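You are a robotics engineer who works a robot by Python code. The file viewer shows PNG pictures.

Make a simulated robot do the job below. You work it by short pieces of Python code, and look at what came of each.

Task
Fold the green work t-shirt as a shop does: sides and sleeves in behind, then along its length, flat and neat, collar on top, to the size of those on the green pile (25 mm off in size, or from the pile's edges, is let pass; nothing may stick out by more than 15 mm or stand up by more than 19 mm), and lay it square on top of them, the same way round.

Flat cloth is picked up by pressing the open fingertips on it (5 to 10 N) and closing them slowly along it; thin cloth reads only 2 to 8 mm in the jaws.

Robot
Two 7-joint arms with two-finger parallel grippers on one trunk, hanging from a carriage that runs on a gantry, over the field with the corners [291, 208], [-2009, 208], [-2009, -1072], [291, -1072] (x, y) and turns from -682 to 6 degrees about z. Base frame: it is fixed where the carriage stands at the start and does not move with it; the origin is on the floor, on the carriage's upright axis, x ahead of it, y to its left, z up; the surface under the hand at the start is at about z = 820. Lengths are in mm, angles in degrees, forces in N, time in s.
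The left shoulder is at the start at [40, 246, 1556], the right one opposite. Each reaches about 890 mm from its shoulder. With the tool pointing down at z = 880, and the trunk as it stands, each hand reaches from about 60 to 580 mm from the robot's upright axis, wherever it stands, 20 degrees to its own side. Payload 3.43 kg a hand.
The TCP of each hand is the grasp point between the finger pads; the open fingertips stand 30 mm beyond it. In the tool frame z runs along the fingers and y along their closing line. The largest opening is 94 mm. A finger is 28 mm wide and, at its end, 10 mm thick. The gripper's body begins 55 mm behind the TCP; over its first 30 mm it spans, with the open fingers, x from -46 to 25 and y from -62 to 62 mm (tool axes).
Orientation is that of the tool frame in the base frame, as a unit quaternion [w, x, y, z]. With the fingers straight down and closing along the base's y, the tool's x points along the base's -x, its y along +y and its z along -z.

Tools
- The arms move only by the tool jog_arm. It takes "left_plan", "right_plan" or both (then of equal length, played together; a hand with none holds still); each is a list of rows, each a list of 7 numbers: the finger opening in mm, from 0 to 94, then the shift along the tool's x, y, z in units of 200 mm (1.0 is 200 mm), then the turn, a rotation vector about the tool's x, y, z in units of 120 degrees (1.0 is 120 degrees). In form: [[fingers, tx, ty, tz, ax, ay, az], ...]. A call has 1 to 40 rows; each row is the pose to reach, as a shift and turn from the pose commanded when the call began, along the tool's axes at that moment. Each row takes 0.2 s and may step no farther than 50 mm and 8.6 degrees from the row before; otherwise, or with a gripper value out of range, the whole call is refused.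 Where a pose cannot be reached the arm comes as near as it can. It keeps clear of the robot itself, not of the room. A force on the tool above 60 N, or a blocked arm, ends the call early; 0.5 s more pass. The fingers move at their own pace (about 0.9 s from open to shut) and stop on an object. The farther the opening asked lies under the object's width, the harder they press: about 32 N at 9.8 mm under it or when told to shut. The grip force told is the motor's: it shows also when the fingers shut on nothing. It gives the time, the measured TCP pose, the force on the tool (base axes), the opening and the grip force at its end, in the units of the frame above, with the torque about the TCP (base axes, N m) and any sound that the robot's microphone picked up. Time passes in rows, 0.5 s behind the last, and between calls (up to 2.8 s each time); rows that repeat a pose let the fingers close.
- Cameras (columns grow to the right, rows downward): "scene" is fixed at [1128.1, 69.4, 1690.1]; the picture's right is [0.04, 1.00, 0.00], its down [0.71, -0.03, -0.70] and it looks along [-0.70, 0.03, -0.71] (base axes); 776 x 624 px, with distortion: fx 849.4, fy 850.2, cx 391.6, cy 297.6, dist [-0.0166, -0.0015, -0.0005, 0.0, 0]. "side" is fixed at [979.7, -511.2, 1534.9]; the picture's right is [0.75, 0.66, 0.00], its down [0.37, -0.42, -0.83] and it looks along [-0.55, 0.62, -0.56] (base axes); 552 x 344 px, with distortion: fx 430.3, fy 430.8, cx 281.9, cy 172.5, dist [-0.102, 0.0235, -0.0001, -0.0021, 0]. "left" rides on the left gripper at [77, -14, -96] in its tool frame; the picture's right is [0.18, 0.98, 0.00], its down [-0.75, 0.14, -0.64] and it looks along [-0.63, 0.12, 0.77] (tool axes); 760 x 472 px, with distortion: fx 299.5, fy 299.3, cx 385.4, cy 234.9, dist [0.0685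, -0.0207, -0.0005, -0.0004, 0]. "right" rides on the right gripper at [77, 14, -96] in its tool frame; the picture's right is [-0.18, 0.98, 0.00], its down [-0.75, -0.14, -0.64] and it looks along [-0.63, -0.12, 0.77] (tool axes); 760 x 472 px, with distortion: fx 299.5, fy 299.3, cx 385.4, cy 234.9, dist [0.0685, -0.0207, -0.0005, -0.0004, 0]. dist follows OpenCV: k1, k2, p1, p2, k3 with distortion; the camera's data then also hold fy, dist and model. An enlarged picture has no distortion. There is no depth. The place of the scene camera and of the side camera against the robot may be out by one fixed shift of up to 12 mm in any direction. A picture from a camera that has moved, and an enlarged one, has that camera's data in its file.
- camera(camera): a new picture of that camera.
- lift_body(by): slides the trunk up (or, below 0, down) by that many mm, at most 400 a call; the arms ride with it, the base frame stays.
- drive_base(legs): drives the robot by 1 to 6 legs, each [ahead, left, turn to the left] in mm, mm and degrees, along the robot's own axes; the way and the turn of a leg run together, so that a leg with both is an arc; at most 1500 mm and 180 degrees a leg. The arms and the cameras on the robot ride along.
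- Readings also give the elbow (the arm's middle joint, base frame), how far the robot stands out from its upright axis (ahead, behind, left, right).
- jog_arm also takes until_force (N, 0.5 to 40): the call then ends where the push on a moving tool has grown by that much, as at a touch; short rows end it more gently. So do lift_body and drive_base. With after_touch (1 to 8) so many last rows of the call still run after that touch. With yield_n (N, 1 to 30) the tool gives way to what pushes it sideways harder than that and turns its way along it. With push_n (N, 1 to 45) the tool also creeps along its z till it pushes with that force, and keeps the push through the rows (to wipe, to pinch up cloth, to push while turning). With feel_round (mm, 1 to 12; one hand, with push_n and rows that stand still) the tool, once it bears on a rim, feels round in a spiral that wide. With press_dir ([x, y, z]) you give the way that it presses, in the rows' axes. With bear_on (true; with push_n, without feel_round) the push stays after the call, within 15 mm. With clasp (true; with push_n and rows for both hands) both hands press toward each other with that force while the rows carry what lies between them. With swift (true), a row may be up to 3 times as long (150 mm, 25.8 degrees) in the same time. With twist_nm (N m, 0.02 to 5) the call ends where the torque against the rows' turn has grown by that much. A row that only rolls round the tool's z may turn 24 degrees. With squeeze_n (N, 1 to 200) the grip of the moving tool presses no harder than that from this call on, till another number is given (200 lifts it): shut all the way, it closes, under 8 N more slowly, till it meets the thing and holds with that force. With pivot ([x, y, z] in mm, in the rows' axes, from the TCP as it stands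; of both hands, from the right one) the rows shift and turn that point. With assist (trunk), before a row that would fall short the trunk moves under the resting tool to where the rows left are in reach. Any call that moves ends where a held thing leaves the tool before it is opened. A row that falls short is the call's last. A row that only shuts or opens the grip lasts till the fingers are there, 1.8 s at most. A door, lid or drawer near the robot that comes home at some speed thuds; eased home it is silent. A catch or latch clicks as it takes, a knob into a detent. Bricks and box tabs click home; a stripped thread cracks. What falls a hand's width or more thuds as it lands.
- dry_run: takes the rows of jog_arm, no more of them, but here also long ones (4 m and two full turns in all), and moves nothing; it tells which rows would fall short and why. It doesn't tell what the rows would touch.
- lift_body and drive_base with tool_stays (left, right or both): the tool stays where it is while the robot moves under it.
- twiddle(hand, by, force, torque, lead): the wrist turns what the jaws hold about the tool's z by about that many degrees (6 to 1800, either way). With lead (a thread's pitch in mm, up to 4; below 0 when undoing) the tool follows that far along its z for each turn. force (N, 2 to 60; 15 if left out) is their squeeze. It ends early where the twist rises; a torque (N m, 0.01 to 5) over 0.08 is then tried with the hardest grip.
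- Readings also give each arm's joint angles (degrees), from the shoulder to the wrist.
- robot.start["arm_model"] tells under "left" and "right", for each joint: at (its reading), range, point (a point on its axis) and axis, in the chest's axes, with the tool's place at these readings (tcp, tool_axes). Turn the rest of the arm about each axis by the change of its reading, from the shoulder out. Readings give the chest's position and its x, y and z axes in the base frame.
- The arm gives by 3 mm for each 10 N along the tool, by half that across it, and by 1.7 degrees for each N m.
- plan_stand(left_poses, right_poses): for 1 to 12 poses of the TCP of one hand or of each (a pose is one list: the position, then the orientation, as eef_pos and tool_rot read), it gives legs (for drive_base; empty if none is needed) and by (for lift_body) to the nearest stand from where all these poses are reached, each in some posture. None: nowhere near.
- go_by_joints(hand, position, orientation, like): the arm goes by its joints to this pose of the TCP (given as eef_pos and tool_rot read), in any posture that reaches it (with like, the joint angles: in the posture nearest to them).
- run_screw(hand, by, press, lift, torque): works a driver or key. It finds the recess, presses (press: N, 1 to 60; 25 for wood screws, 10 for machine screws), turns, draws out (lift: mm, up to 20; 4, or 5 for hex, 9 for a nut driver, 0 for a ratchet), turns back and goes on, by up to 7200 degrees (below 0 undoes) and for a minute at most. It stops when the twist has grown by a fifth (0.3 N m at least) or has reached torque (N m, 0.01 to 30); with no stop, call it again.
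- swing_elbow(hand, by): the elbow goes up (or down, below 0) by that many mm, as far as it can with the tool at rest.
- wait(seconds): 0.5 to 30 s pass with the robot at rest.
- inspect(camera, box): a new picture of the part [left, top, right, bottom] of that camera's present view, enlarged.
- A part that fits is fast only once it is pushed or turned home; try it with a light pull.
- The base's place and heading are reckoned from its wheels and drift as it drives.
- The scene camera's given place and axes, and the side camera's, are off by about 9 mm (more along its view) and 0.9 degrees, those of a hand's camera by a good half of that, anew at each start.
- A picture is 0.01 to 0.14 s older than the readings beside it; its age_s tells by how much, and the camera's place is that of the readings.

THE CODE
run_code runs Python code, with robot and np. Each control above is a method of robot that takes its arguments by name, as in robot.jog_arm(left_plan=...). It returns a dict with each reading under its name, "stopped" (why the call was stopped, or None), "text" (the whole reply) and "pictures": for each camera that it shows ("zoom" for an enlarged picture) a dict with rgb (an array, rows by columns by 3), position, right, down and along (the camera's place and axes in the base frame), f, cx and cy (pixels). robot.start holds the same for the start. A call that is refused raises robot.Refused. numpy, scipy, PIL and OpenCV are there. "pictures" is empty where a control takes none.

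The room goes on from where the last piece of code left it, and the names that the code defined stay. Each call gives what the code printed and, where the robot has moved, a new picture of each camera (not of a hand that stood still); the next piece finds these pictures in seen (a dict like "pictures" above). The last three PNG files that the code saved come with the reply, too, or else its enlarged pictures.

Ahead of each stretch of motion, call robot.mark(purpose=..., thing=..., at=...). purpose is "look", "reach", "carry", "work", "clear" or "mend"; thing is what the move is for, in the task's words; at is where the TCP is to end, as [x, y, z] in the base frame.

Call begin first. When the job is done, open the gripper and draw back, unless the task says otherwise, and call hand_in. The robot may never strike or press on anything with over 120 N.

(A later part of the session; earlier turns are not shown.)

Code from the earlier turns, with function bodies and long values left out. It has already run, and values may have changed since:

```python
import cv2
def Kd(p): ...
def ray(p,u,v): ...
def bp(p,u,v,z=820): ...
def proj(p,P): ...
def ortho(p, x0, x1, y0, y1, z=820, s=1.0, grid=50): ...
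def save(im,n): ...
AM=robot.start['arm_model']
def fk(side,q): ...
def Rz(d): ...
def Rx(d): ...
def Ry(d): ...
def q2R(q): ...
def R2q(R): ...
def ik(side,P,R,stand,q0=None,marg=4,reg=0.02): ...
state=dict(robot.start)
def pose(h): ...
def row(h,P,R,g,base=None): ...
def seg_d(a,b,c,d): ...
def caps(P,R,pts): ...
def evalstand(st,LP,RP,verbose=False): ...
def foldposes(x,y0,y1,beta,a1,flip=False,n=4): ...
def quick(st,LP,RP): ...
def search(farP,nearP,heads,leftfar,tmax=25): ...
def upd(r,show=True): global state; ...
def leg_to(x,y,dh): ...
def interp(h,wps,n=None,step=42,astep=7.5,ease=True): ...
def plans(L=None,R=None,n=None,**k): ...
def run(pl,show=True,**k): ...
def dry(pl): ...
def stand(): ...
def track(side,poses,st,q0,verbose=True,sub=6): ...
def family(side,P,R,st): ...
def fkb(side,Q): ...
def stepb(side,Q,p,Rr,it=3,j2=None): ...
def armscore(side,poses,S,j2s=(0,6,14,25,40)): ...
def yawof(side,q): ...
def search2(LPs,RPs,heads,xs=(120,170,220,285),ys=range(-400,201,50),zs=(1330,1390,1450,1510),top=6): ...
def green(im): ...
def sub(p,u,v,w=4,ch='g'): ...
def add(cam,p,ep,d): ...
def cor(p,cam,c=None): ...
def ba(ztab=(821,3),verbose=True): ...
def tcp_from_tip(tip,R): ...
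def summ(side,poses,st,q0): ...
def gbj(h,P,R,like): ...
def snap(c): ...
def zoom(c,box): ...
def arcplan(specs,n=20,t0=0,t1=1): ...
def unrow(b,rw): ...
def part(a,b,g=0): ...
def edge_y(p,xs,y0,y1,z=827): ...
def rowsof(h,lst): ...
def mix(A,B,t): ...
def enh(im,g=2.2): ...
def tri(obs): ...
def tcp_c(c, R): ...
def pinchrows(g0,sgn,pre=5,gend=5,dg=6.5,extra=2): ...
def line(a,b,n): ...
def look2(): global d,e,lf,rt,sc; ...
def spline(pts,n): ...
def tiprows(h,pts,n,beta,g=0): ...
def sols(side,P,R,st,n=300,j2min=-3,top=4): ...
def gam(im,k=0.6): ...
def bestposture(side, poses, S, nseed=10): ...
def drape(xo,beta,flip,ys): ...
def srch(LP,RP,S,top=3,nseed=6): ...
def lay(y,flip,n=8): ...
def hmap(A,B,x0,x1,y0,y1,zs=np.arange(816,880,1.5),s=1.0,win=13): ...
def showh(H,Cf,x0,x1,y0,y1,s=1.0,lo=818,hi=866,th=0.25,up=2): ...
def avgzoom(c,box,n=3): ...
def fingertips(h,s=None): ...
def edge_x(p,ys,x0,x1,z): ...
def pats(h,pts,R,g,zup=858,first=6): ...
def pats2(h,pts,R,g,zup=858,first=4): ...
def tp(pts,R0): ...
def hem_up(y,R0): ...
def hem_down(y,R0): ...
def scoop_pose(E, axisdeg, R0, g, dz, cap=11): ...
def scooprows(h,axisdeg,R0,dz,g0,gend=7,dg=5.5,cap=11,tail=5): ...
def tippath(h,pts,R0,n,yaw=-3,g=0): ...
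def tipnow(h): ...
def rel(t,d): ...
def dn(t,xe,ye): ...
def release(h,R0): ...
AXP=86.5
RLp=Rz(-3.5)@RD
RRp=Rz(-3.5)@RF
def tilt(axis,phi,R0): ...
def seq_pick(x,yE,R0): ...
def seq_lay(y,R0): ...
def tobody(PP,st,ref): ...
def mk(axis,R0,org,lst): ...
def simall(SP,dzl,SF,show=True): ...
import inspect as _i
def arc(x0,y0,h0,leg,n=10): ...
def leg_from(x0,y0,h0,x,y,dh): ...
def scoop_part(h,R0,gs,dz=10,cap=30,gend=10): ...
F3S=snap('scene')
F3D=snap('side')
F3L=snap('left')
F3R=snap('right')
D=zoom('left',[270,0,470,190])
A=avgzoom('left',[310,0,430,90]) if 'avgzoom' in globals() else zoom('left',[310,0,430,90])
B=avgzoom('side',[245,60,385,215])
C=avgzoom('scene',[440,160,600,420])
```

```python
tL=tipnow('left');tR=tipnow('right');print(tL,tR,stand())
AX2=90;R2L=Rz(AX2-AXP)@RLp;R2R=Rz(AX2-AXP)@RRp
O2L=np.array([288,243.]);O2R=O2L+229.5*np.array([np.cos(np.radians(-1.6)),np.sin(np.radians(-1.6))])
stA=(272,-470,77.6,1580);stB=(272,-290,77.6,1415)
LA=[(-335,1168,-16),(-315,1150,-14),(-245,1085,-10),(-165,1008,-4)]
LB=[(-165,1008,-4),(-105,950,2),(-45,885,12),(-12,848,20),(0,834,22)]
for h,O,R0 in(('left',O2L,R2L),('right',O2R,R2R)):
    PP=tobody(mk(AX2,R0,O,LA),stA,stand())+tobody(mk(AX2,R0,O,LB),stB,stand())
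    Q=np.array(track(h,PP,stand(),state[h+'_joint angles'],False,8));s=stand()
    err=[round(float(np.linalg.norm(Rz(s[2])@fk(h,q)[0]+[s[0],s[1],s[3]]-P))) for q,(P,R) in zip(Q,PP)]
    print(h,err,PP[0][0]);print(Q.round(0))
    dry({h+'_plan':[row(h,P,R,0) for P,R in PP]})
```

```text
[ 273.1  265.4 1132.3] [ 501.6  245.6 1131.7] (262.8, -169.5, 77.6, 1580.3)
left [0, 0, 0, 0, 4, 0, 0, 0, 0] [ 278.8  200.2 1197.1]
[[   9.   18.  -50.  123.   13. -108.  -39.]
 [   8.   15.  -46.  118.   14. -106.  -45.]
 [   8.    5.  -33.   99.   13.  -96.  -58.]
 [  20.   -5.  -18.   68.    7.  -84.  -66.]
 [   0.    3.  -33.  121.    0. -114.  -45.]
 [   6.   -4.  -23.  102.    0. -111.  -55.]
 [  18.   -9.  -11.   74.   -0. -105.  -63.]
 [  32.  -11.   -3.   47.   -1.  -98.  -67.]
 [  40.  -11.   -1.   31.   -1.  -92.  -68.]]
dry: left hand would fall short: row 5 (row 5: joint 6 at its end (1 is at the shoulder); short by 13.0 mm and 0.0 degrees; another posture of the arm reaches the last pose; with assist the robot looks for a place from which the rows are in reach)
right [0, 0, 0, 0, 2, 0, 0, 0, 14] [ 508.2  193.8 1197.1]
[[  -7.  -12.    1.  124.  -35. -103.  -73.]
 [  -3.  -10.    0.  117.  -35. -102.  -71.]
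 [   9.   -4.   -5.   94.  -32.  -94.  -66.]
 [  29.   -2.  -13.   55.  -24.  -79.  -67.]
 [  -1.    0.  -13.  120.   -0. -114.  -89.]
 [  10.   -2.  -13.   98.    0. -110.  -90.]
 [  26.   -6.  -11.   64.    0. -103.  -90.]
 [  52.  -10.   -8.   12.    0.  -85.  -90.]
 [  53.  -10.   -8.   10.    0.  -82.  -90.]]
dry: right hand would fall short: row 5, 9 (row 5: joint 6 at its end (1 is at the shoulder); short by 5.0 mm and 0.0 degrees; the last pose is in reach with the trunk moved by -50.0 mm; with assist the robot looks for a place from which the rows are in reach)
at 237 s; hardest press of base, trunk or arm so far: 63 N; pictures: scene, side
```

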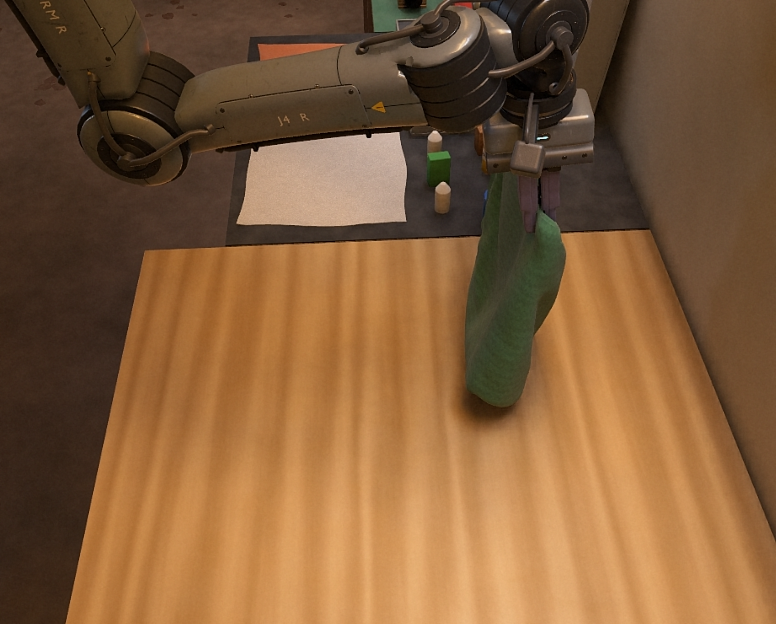

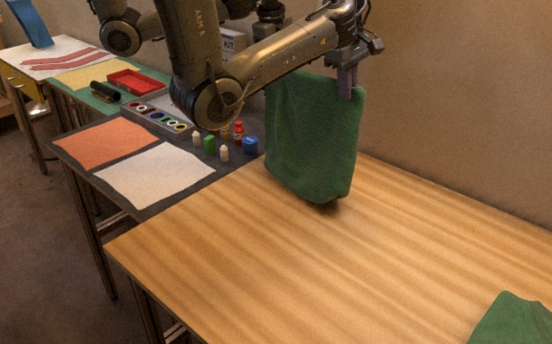

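```python
stA=(272,-470,77.6,1580);stB=(272,-275,77.6,1400)
LA=[(-335,1168,-16),(-315,1150,-14),(-240,1080,-11),(-145,990,-8)]
LB=[(-145,990,-8),(-100,945,0),(-45,885,11),(-12,848,18),(0,834,20)]
ok=True;W={}
for h,O,R0 in(('left',O2L,R2L),('right',O2R,R2R)):
    PP=tobody(mk(AX2,R0,O,LA),stA,stand())+tobody(mk(AX2,R0,O,LB),stB,stand())
    ok&=dry({h+'_plan':[row(h,P,R,0) for P,R in PP]});W[h]=[(*PP[0],0)]
if ok:
    robot.mark(purpose='mend',thing='green work t-shirt',at=[288,-100,1197])
    r=run(plans(L=W['left'],R=W['right'],n=5),False)
    r=robot.drive_base(legs=[leg_to(270.5,-468.5,0)]);upd(r);print(tipnow('left'),tipnow('right'))
    F4S=snap('scene');F4D=snap('side');F4L=snap('left')
    save(gam(zoom('scene',[130,130,400,430])['rgb']),'a.png')
    save(gam(zoom('left',[270,0,470,190])['rgb']),'b.png')
    save(gam(zoom('side',[60,70,300,290])['rgb']),'c.png')
```

```text
dry: every row is in reach
dry: every row is in reach
["left joints allow a turn about the tool's z of: [150.0, 0.0]", "right joints allow a turn about the tool's z of: [60.0, 0.0]", 'hardest press of base, trunk or arm so far: 63 N', 'stops so far: 1']
t 242.4 stopped None base [272.6, -471.8, 77.4] chest [271.9, -471.0, 1580.5]
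left [289.4, -100.1, 1197.8] [0.001, 0.002, 0.991, 0.137] F [3.5, 0.9, 2.1] open 8.5 grip 15.1 q [13.6, 20.2, -56.2, 122.2, 24.8, -108.6, -44.2]
right [518.1, -108.9, 1197.3] [-0.14, 0.99, -0.001, 0.002] F [1.6, -0.7, 1.7] open 7.6 grip 13.1 q [-7.6, -7.2, -3.7, 124.2, -23.8, -102.1, -78.1]
[ 289.5  -92.  1168.9] [ 518.2 -100.6 1168.5]
at 245 s; hardest press of base, trunk or arm so far: 63 N; pictures: scene, right, left, side, a.png, b.png, c.png
```

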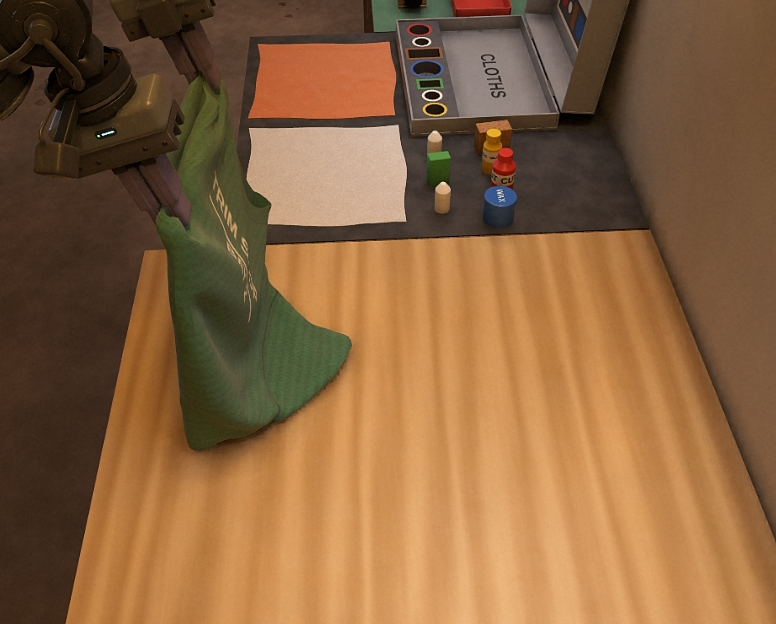

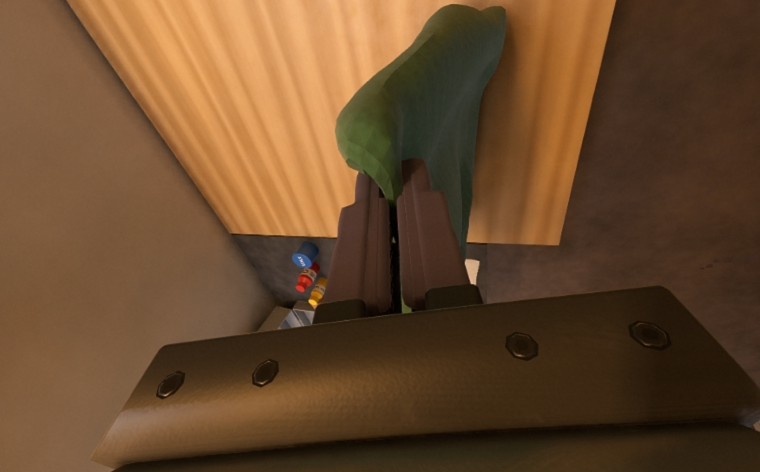

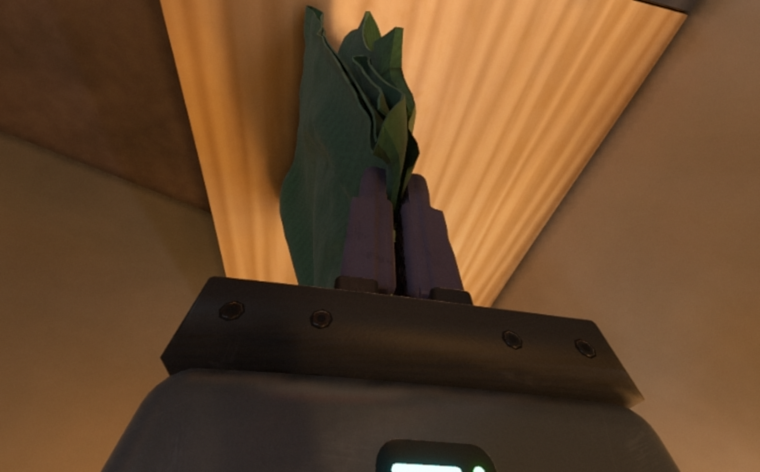

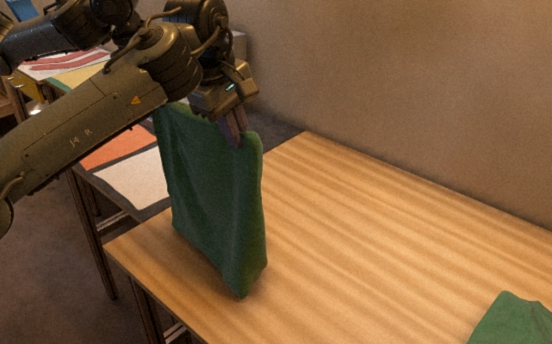

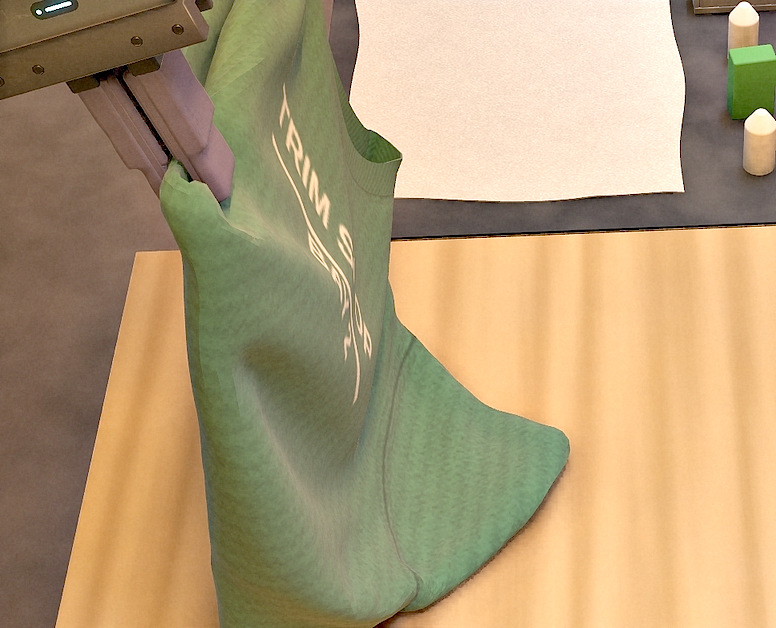

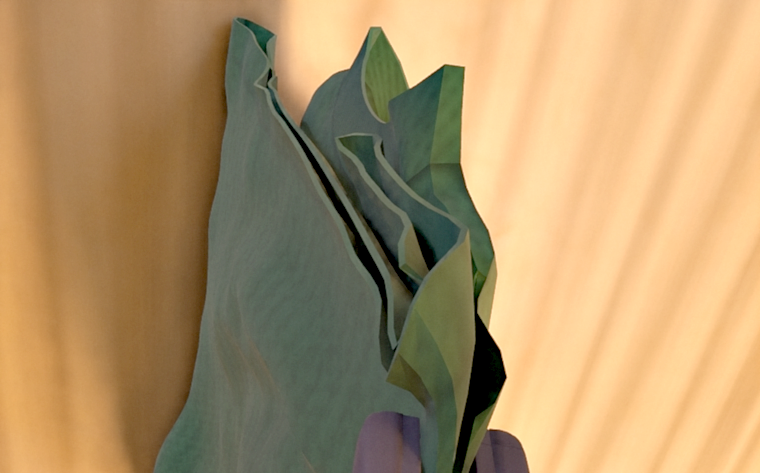

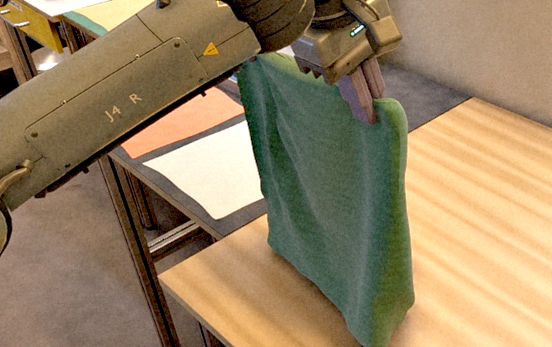

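```python
print(bp(F4S,351,343,824),bp(F4S,195,449,830))
robot.mark(purpose='mend',thing='green work t-shirt',at=[289,-365,1197])
r=robot.drive_base(legs=[leg_to(272.6,-737,0)]);upd(r);print(tipnow('left'),tipnow('right'))
```

```text
[376.3  51.8 824. ] [ 539.4 -137.8  830. ]
t 247.2 stopped None base [269.4, -739.8, 77.5] chest [269.3, -741.1, 1580.5]
left [287.4, -370.3, 1197.8] [0.001, 0.003, 0.991, 0.137] F [4.1, 0.7, 1.2] open 8.5 grip 15.6 q [13.6, 20.2, -56.2, 122.2, 24.8, -108.6, -44.2]
right [516.2, -379.5, 1197.3] [-0.14, 0.99, -0.001, 0.002] F [0.4, -1.1, -1.2] open 7.6 grip 13.3 q [-7.6, -7.2, -3.7, 124.2, -23.8, -102.1, -78.1]
[ 287.5 -362.2 1168.9] [ 516.3 -371.2 1168.5]
at 247 s; hardest press of base, trunk or arm so far: 63 N; pictures: scene, right, left, side
```

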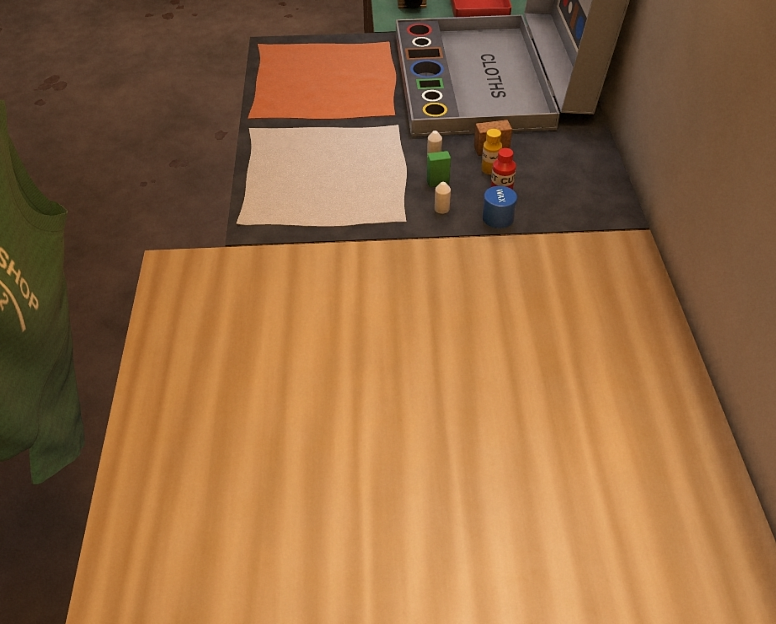

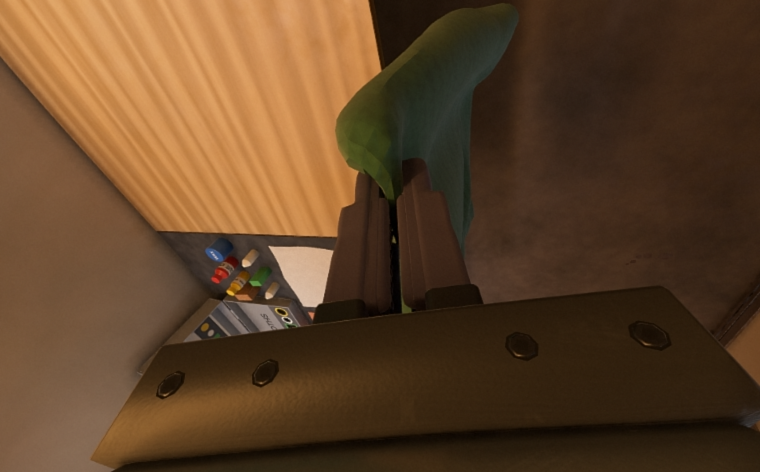

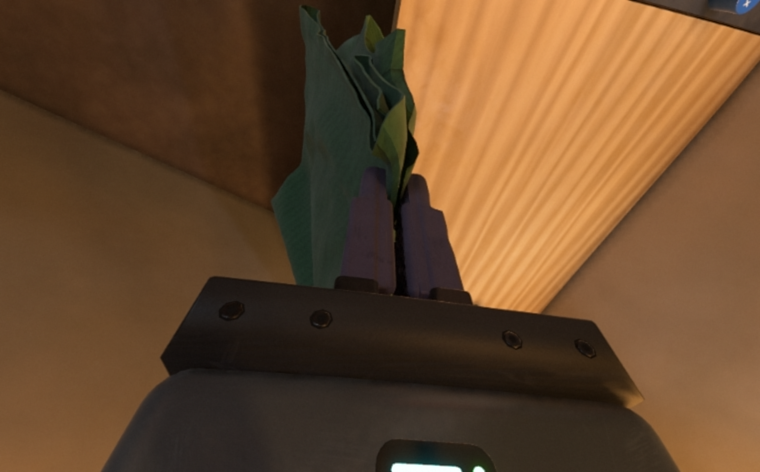

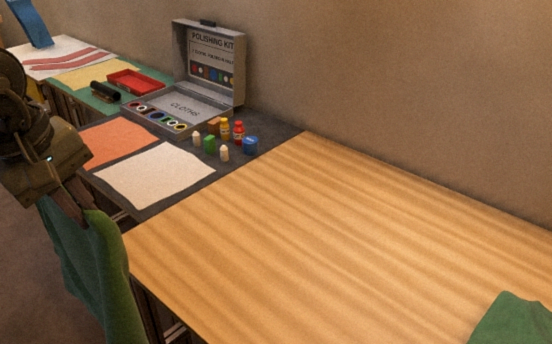

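```python
robot.mark(purpose='mend',thing='green work t-shirt',at=[288,95,1040])
r=robot.lift_body(by=-160);upd(r,False)
r=robot.drive_base(legs=[leg_to(272,-272,0)]);upd(r);print(tipnow('left'),tipnow('right'))
```

```text
t 253.6 stopped None base [270.9, -280.0, 77.0] chest [272.3, -282.5, 1420.6]
left [291.2, 87.7, 1037.6] [0.002, 0.004, 0.991, 0.137] F [3.7, 0.7, 0.6] open 8.5 grip 15.7 q [13.6, 20.1, -56.3, 122.2, 24.8, -108.7, -44.1]
right [519.3, 78.4, 1036.9] [-0.139, 0.99, -0.002, 0.002] F [1.5, -1.6, -0.1] open 7.6 grip 13.0 q [-7.6, -7.1, -3.8, 124.2, -23.8, -102.1, -78.0]
[ 291.4   95.8 1008.7] [ 519.4   86.7 1008.1]
at 254 s; hardest press of base, trunk or arm so far: 63 N; pictures: scene, right, left, side
```

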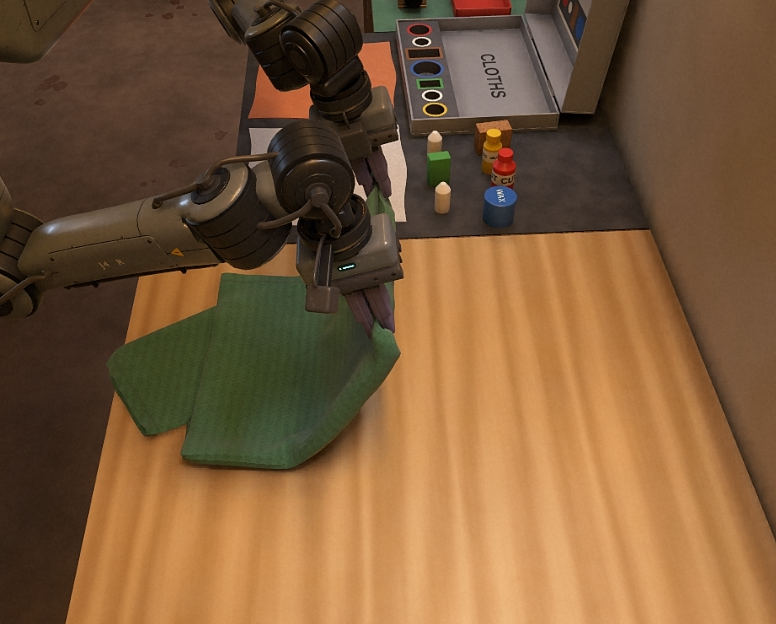

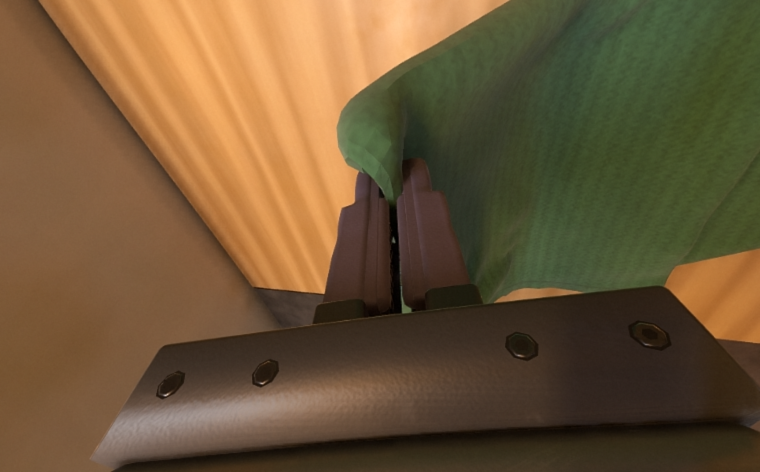

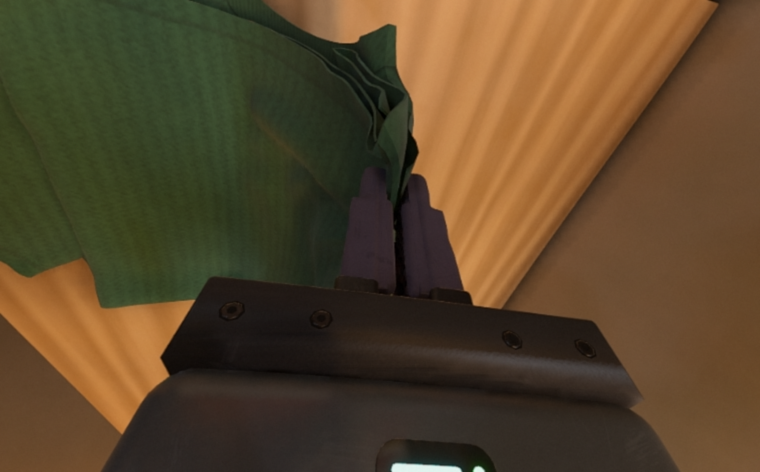

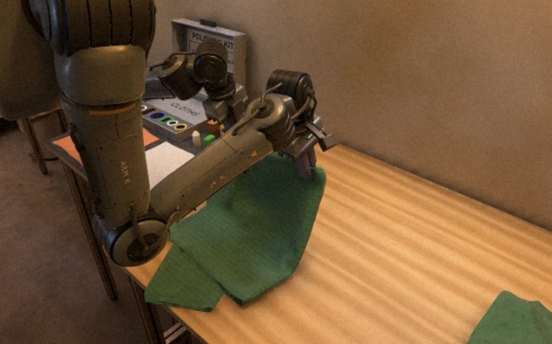

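```python
import linecache
ks=[k for k in linecache.cache if k.startswith('<')]
print(len(ks),ks[:5],ks[-3:])
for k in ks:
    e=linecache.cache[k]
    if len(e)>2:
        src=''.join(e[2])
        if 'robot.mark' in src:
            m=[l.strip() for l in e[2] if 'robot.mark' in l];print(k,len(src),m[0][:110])
```

```text
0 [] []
at 254 s; hardest press of base, trunk or arm so far: 63 N; pictures: none, as the robot has not moved
```

```python
print(scoop_part.__code__.co_filename, mk.__code__.co_filename)
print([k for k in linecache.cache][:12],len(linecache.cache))
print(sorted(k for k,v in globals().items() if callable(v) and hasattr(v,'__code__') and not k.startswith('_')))
```

```text
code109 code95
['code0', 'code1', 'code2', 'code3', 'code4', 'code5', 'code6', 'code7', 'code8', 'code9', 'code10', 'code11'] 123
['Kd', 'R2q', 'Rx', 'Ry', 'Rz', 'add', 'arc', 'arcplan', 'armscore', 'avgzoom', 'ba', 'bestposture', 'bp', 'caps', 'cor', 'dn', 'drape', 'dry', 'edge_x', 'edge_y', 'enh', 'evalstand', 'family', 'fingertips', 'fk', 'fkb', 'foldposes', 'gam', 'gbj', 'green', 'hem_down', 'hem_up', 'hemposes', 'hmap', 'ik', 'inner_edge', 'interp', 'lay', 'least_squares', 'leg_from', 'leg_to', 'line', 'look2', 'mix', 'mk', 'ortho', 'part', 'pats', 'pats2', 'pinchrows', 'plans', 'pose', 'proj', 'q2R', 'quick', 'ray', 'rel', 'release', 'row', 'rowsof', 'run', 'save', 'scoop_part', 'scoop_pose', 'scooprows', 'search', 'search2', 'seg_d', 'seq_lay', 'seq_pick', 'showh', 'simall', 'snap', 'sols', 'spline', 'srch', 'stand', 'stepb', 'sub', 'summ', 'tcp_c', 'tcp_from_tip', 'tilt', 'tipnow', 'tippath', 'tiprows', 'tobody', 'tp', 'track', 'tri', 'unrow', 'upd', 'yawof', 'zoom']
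at 254 s; hardest press of base, trunk or arm so far: 63 N; pictures: none, as the robot has not moved
```

```python
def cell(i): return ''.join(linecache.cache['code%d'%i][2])
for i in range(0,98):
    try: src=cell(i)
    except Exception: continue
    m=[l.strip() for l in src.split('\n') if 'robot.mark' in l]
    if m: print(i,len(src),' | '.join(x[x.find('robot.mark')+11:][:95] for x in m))
```

```text
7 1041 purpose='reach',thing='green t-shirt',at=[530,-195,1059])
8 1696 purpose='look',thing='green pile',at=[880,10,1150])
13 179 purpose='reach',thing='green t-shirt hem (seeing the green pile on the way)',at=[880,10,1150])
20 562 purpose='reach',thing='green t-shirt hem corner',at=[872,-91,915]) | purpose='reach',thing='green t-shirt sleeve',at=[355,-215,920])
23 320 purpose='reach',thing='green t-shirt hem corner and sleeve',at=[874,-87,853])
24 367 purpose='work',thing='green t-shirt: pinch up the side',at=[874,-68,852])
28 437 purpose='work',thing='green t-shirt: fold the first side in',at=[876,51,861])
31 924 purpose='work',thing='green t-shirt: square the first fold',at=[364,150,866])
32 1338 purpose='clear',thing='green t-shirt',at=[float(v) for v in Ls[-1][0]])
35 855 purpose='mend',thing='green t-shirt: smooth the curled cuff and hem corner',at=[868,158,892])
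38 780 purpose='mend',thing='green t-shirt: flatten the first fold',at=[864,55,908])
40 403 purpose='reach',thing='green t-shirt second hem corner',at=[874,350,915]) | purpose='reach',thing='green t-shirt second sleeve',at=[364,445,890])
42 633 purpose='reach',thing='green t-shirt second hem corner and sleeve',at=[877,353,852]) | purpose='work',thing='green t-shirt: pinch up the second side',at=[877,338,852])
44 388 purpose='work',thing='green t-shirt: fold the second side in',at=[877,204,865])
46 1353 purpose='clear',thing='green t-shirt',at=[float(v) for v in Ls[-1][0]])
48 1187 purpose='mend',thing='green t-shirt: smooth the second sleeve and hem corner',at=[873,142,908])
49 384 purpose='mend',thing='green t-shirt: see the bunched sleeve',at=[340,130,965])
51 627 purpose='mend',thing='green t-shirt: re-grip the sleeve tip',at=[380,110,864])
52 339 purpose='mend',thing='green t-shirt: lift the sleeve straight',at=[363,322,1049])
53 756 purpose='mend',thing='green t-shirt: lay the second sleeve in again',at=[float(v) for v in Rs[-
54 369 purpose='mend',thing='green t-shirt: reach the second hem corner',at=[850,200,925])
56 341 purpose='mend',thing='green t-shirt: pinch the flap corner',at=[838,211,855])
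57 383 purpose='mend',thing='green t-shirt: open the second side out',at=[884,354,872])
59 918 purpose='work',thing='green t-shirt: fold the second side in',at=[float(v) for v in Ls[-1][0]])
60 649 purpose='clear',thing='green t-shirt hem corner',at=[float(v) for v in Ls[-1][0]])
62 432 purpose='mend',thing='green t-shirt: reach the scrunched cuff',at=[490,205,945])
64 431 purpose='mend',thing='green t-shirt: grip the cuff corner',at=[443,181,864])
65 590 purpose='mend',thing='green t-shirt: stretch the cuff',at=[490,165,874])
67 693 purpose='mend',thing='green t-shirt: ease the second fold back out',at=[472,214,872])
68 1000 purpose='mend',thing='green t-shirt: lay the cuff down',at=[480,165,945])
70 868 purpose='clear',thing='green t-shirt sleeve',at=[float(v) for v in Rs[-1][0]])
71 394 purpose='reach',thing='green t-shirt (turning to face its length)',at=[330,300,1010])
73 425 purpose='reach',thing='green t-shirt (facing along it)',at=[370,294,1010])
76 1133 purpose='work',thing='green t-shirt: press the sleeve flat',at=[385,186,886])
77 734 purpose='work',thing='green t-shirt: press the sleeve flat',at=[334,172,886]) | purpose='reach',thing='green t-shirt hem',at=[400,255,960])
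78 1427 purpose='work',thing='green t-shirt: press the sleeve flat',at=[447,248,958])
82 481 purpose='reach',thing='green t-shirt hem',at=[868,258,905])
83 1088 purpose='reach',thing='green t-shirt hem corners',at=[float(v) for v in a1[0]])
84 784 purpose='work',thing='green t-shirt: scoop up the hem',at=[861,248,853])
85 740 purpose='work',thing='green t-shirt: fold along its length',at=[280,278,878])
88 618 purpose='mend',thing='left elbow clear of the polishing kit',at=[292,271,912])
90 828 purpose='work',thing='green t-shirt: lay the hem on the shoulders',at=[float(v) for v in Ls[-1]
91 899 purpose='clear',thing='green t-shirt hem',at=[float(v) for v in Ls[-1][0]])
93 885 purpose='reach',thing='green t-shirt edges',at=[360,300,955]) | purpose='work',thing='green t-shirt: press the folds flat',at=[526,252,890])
at 254 s; hardest press of base, trunk or arm so far: 63 N; pictures: none, as the robot has not moved
```

```python
robot.mark(purpose='mend',thing='green work t-shirt',at=[288,262,862])
r=robot.drive_base(legs=[leg_to(274,-205,0)]);upd(r,False);print(stand(),tipnow('left'),tipnow('right'))
O2L=np.array([288,258.]);O2R=O2L+228.5*np.array([np.cos(np.radians(-1.6)),np.sin(np.radians(-1.6))])
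LB=[(-62,965,-3),(-28,905,10),(-8,860,18),(0,836,22)]
pl=plans(L=[(P,R,0) for P,R in mk(AX2,R2L,O2L,LB)],R=[(P,R,0) for P,R in mk(AX2,R2R,O2R,LB)],n=11)
if dry(pl):
    r=run(pl)
    F5S=snap('scene');save(gam(ortho(F5S,170,640,-280,360,z=830,s=1.4),0.8),'o.png')
    save(gam(zoom('left',[230,0,530,260])['rgb']),'b.png')
```

```text
(274.9, -206.1, 77.1, 1420.6) [ 293.9  172.4 1008.9] [ 522.   163.6 1008.5]
dry: every row is in reach
t 258.8 stopped None base [277.6, -201.6, 77.1] chest [274.9, -205.9, 1420.7]
left [288.8, 269.8, 865.1] [0.0, 0.0, 0.982, -0.191] F [1.1, -0.2, 5.2] open 8.5 grip 15.6 q [22.4, -11.1, -10.8, 57.5, 20.6, -102.0, -82.8]
right [516.4, 264.3, 865.5] [0.188, 0.982, 0.001, -0.001] F [0.1, -0.1, 2.5] open 7.6 grip 12.5 q [33.2, -6.9, -7.7, 42.5, -16.1, -98.3, -76.0]
["left joints allow a turn about the tool's z of: [180.0, -120.0]", "right joints allow a turn about the tool's z of: [310.0, -130.0]", 'hardest press of base, trunk or arm so far: 63 N', 'stops so far: 1']
at 259 s; hardest press of base, trunk or arm so far: 63 N; pictures: scene, right, left, side, o.png, b.png
```

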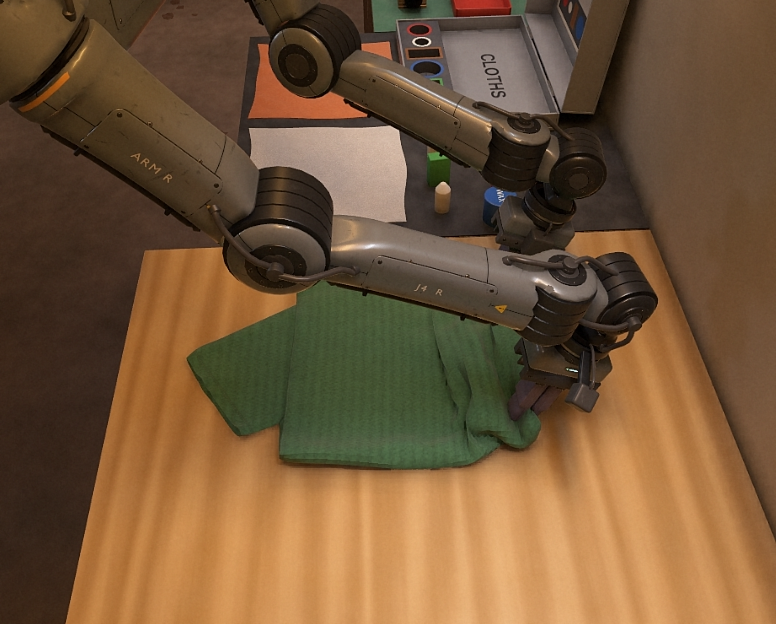

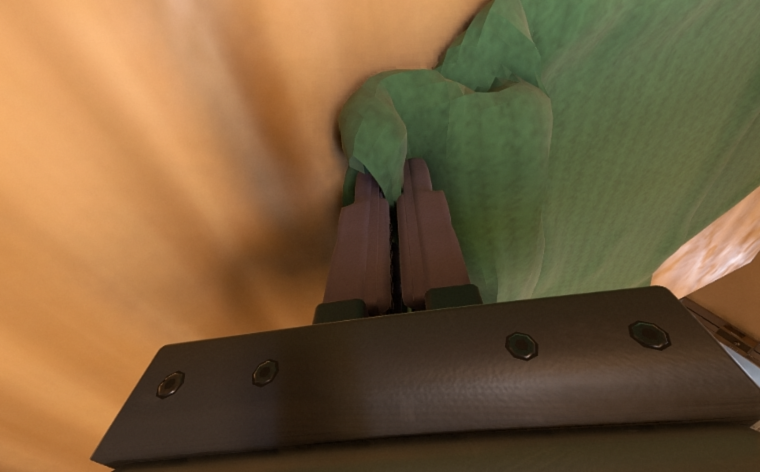

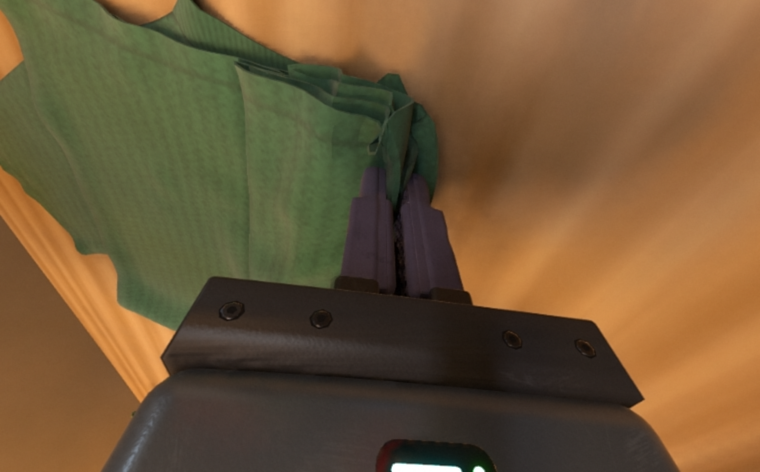

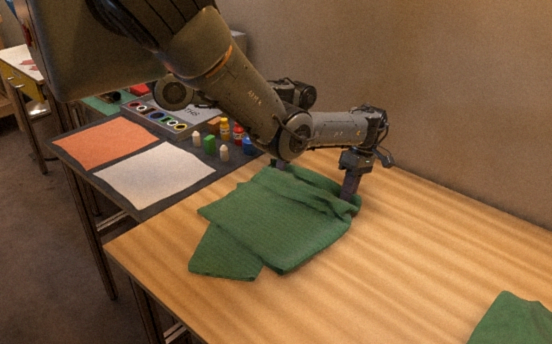

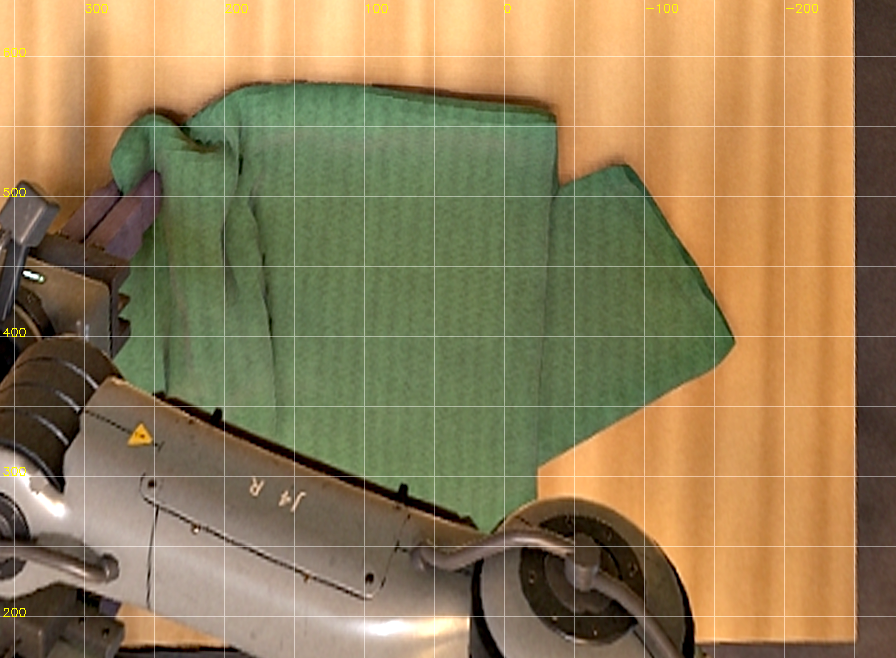

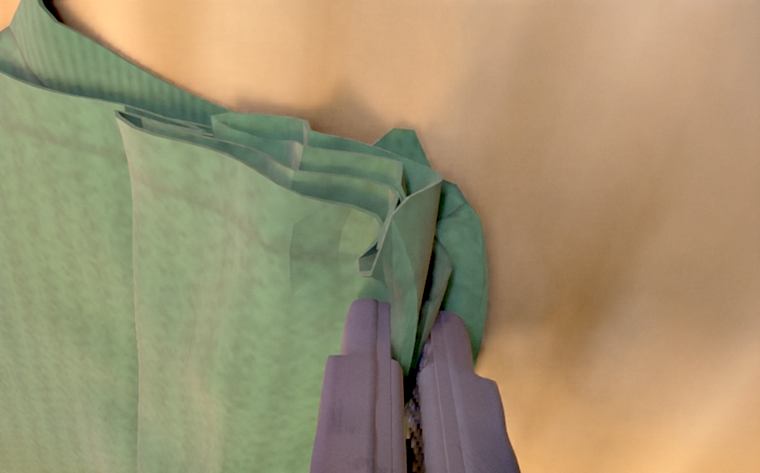

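```python
robot.mark(purpose='mend',thing='green work t-shirt',at=[288,232,990])
LB=[(4,865,20),(0,910,12),(-22,965,0)]
pl=plans(L=[(P,R,0) for P,R in mk(AX2,R2L,O2L,LB)],R=[(P,R,0) for P,R in mk(AX2,R2R,O2R,LB)],n=8)
if dry(pl):
    r=run(pl)
    F5S=snap('scene');print(bp(F5S,280,460,826))
    save(gam(zoom('scene',[250,280,600,500])['rgb']),'a.png')
    save(gam(zoom('left',[130,0,530,260])['rgb']),'b.png')
```

```text
dry: every row is in reach
t 260.9 stopped None base [277.6, -201.6, 77.1] chest [275.0, -206.0, 1420.5]
left [287.3, 234.9, 993.9] [0.001, 0.001, 1.0, -0.001] F [0.8, -1.1, 1.0] open 8.3 grip 14.9 q [11.4, 4.0, -33.6, 101.8, 27.7, -111.4, -70.7]
right [516.3, 228.7, 993.6] [0.004, 1.0, 0.0, 0.003] F [-0.1, -0.2, 0.6] open 7.6 grip 13.4 q [11.2, -8.5, -4.4, 96.5, -23.1, -110.2, -75.0]
["left joints allow a turn about the tool's z of: [130.0, -20.0]", "right joints allow a turn about the tool's z of: [40.0, -20.0]", 'hardest press of base, trunk or arm so far: 63 N', 'stops so far: 1']
[557.7 -35.9 826. ]
at 262 s; hardest press of base, trunk or arm so far: 63 N; pictures: scene, right, left, side, a.png, b.png
```

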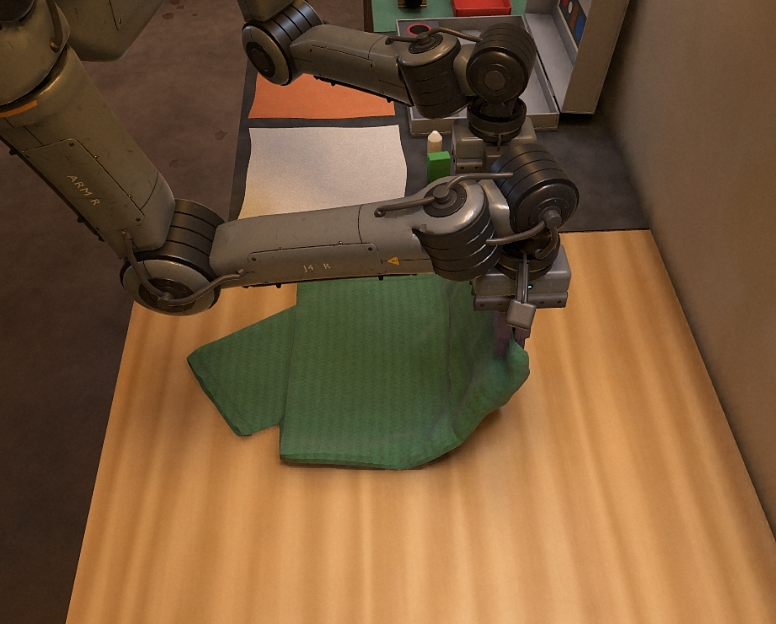

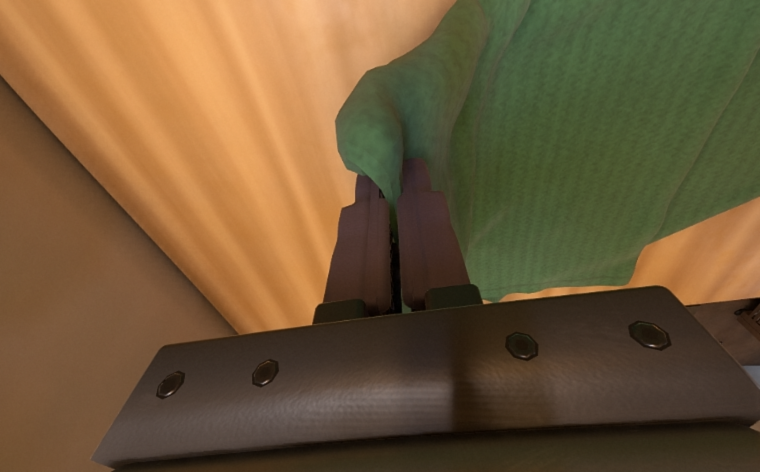

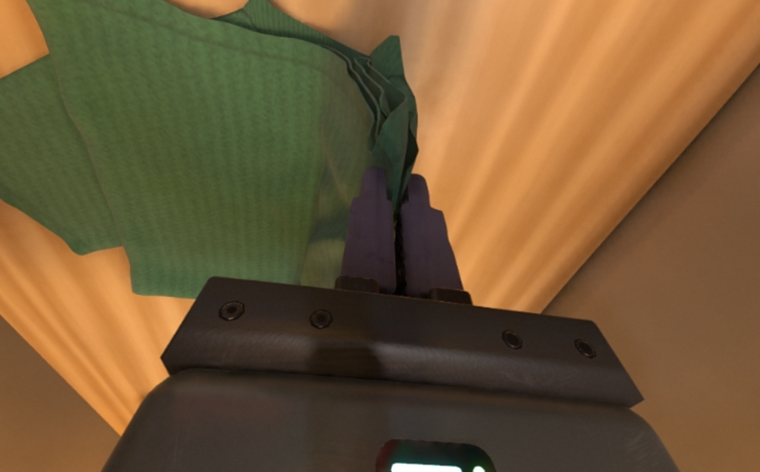

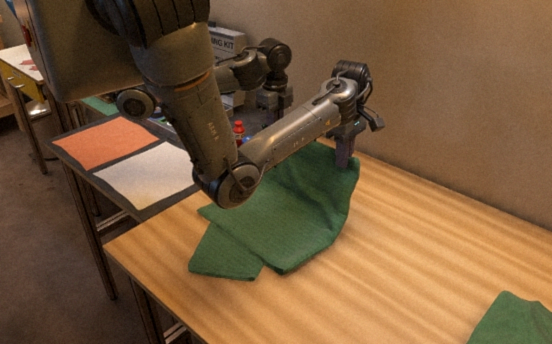

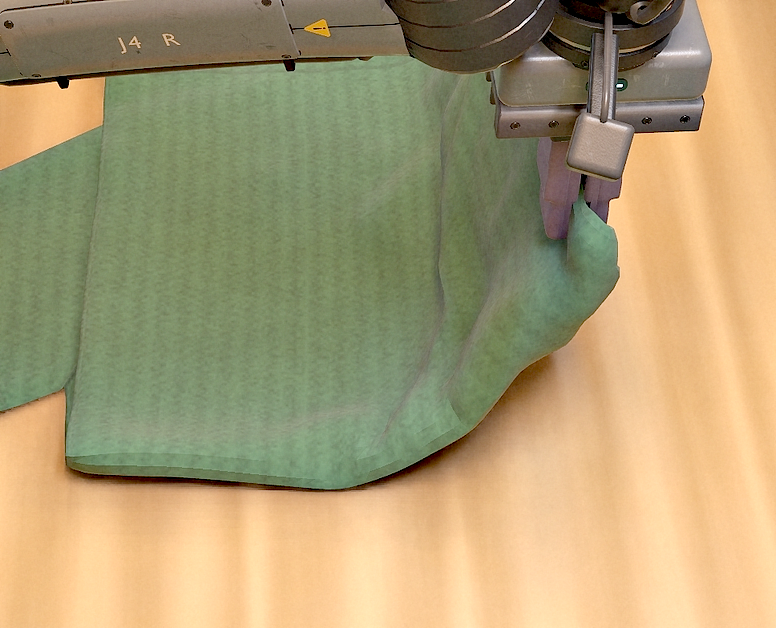

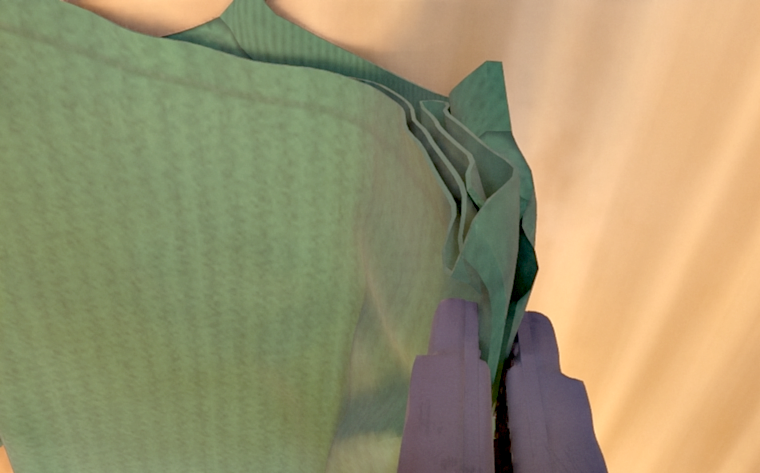

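```python
robot.mark(purpose='mend',thing='green work t-shirt',at=[288,343,865])
def both(lst,n,g=0,OL=None,OR=None):
    OL=O2L if OL is None else OL;OR=O2R if OR is None else OR
    return plans(L=[(P,R,g) for P,R in mk(AX2,R2L,OL,lst)],R=[(P,R,g) for P,R in mk(AX2,R2R,OR,lst)],n=n)
pl=both([(22,945,5)],4)
if dry(pl):
    run(pl,False);upd(robot.lift_body(by=-38),False)
    pl=both([(52,882,10),(70,856,13),(80,838,14)],8)
    if dry(pl):
        r=run(pl)
        F5S=snap('scene');save(gam(ortho(F5S,170,640,-240,400,z=830,s=1.4),0.8),'o.png')
        save(gam(zoom('left',[130,0,530,260])['rgb']),'b.png')
```

```text
dry: every row is in reach
["left joints allow a turn about the tool's z of: [110.0, -30.0]", "right joints allow a turn about the tool's z of: [50.0, -100.0]", 'hardest press of base, trunk or arm so far: 63 N', 'stops so far: 1']
dry: every row is in reach
t 267.4 stopped None base [277.6, -201.6, 77.1] chest [275.0, -206.1, 1382.8]
left [288.3, 344.5, 867.4] [0.0, 0.001, 0.993, -0.12] F [1.2, -0.2, 3.0] open 8.5 grip 15.4 q [30.7, -10.2, -10.3, 53.4, 20.5, -98.3, -83.6]
right [516.5, 338.7, 867.0] [0.121, 0.993, -0.003, -0.001] F [1.1, -1.9, -0.5] open 7.6 grip 12.6 q [45.4, -8.3, -8.3, 29.8, -13.8, -89.7, -76.9]
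["left joints allow a turn about the tool's z of: [180.0, -310.0]", "right joints allow a turn about the tool's z of: [290.0, -110.0]", 'hardest press of base, trunk or arm so far: 63 N', 'stops so far: 1']
at 267 s; hardest press of base, trunk or arm so far: 63 N; pictures: scene, right, left, side, o.png, b.png
```

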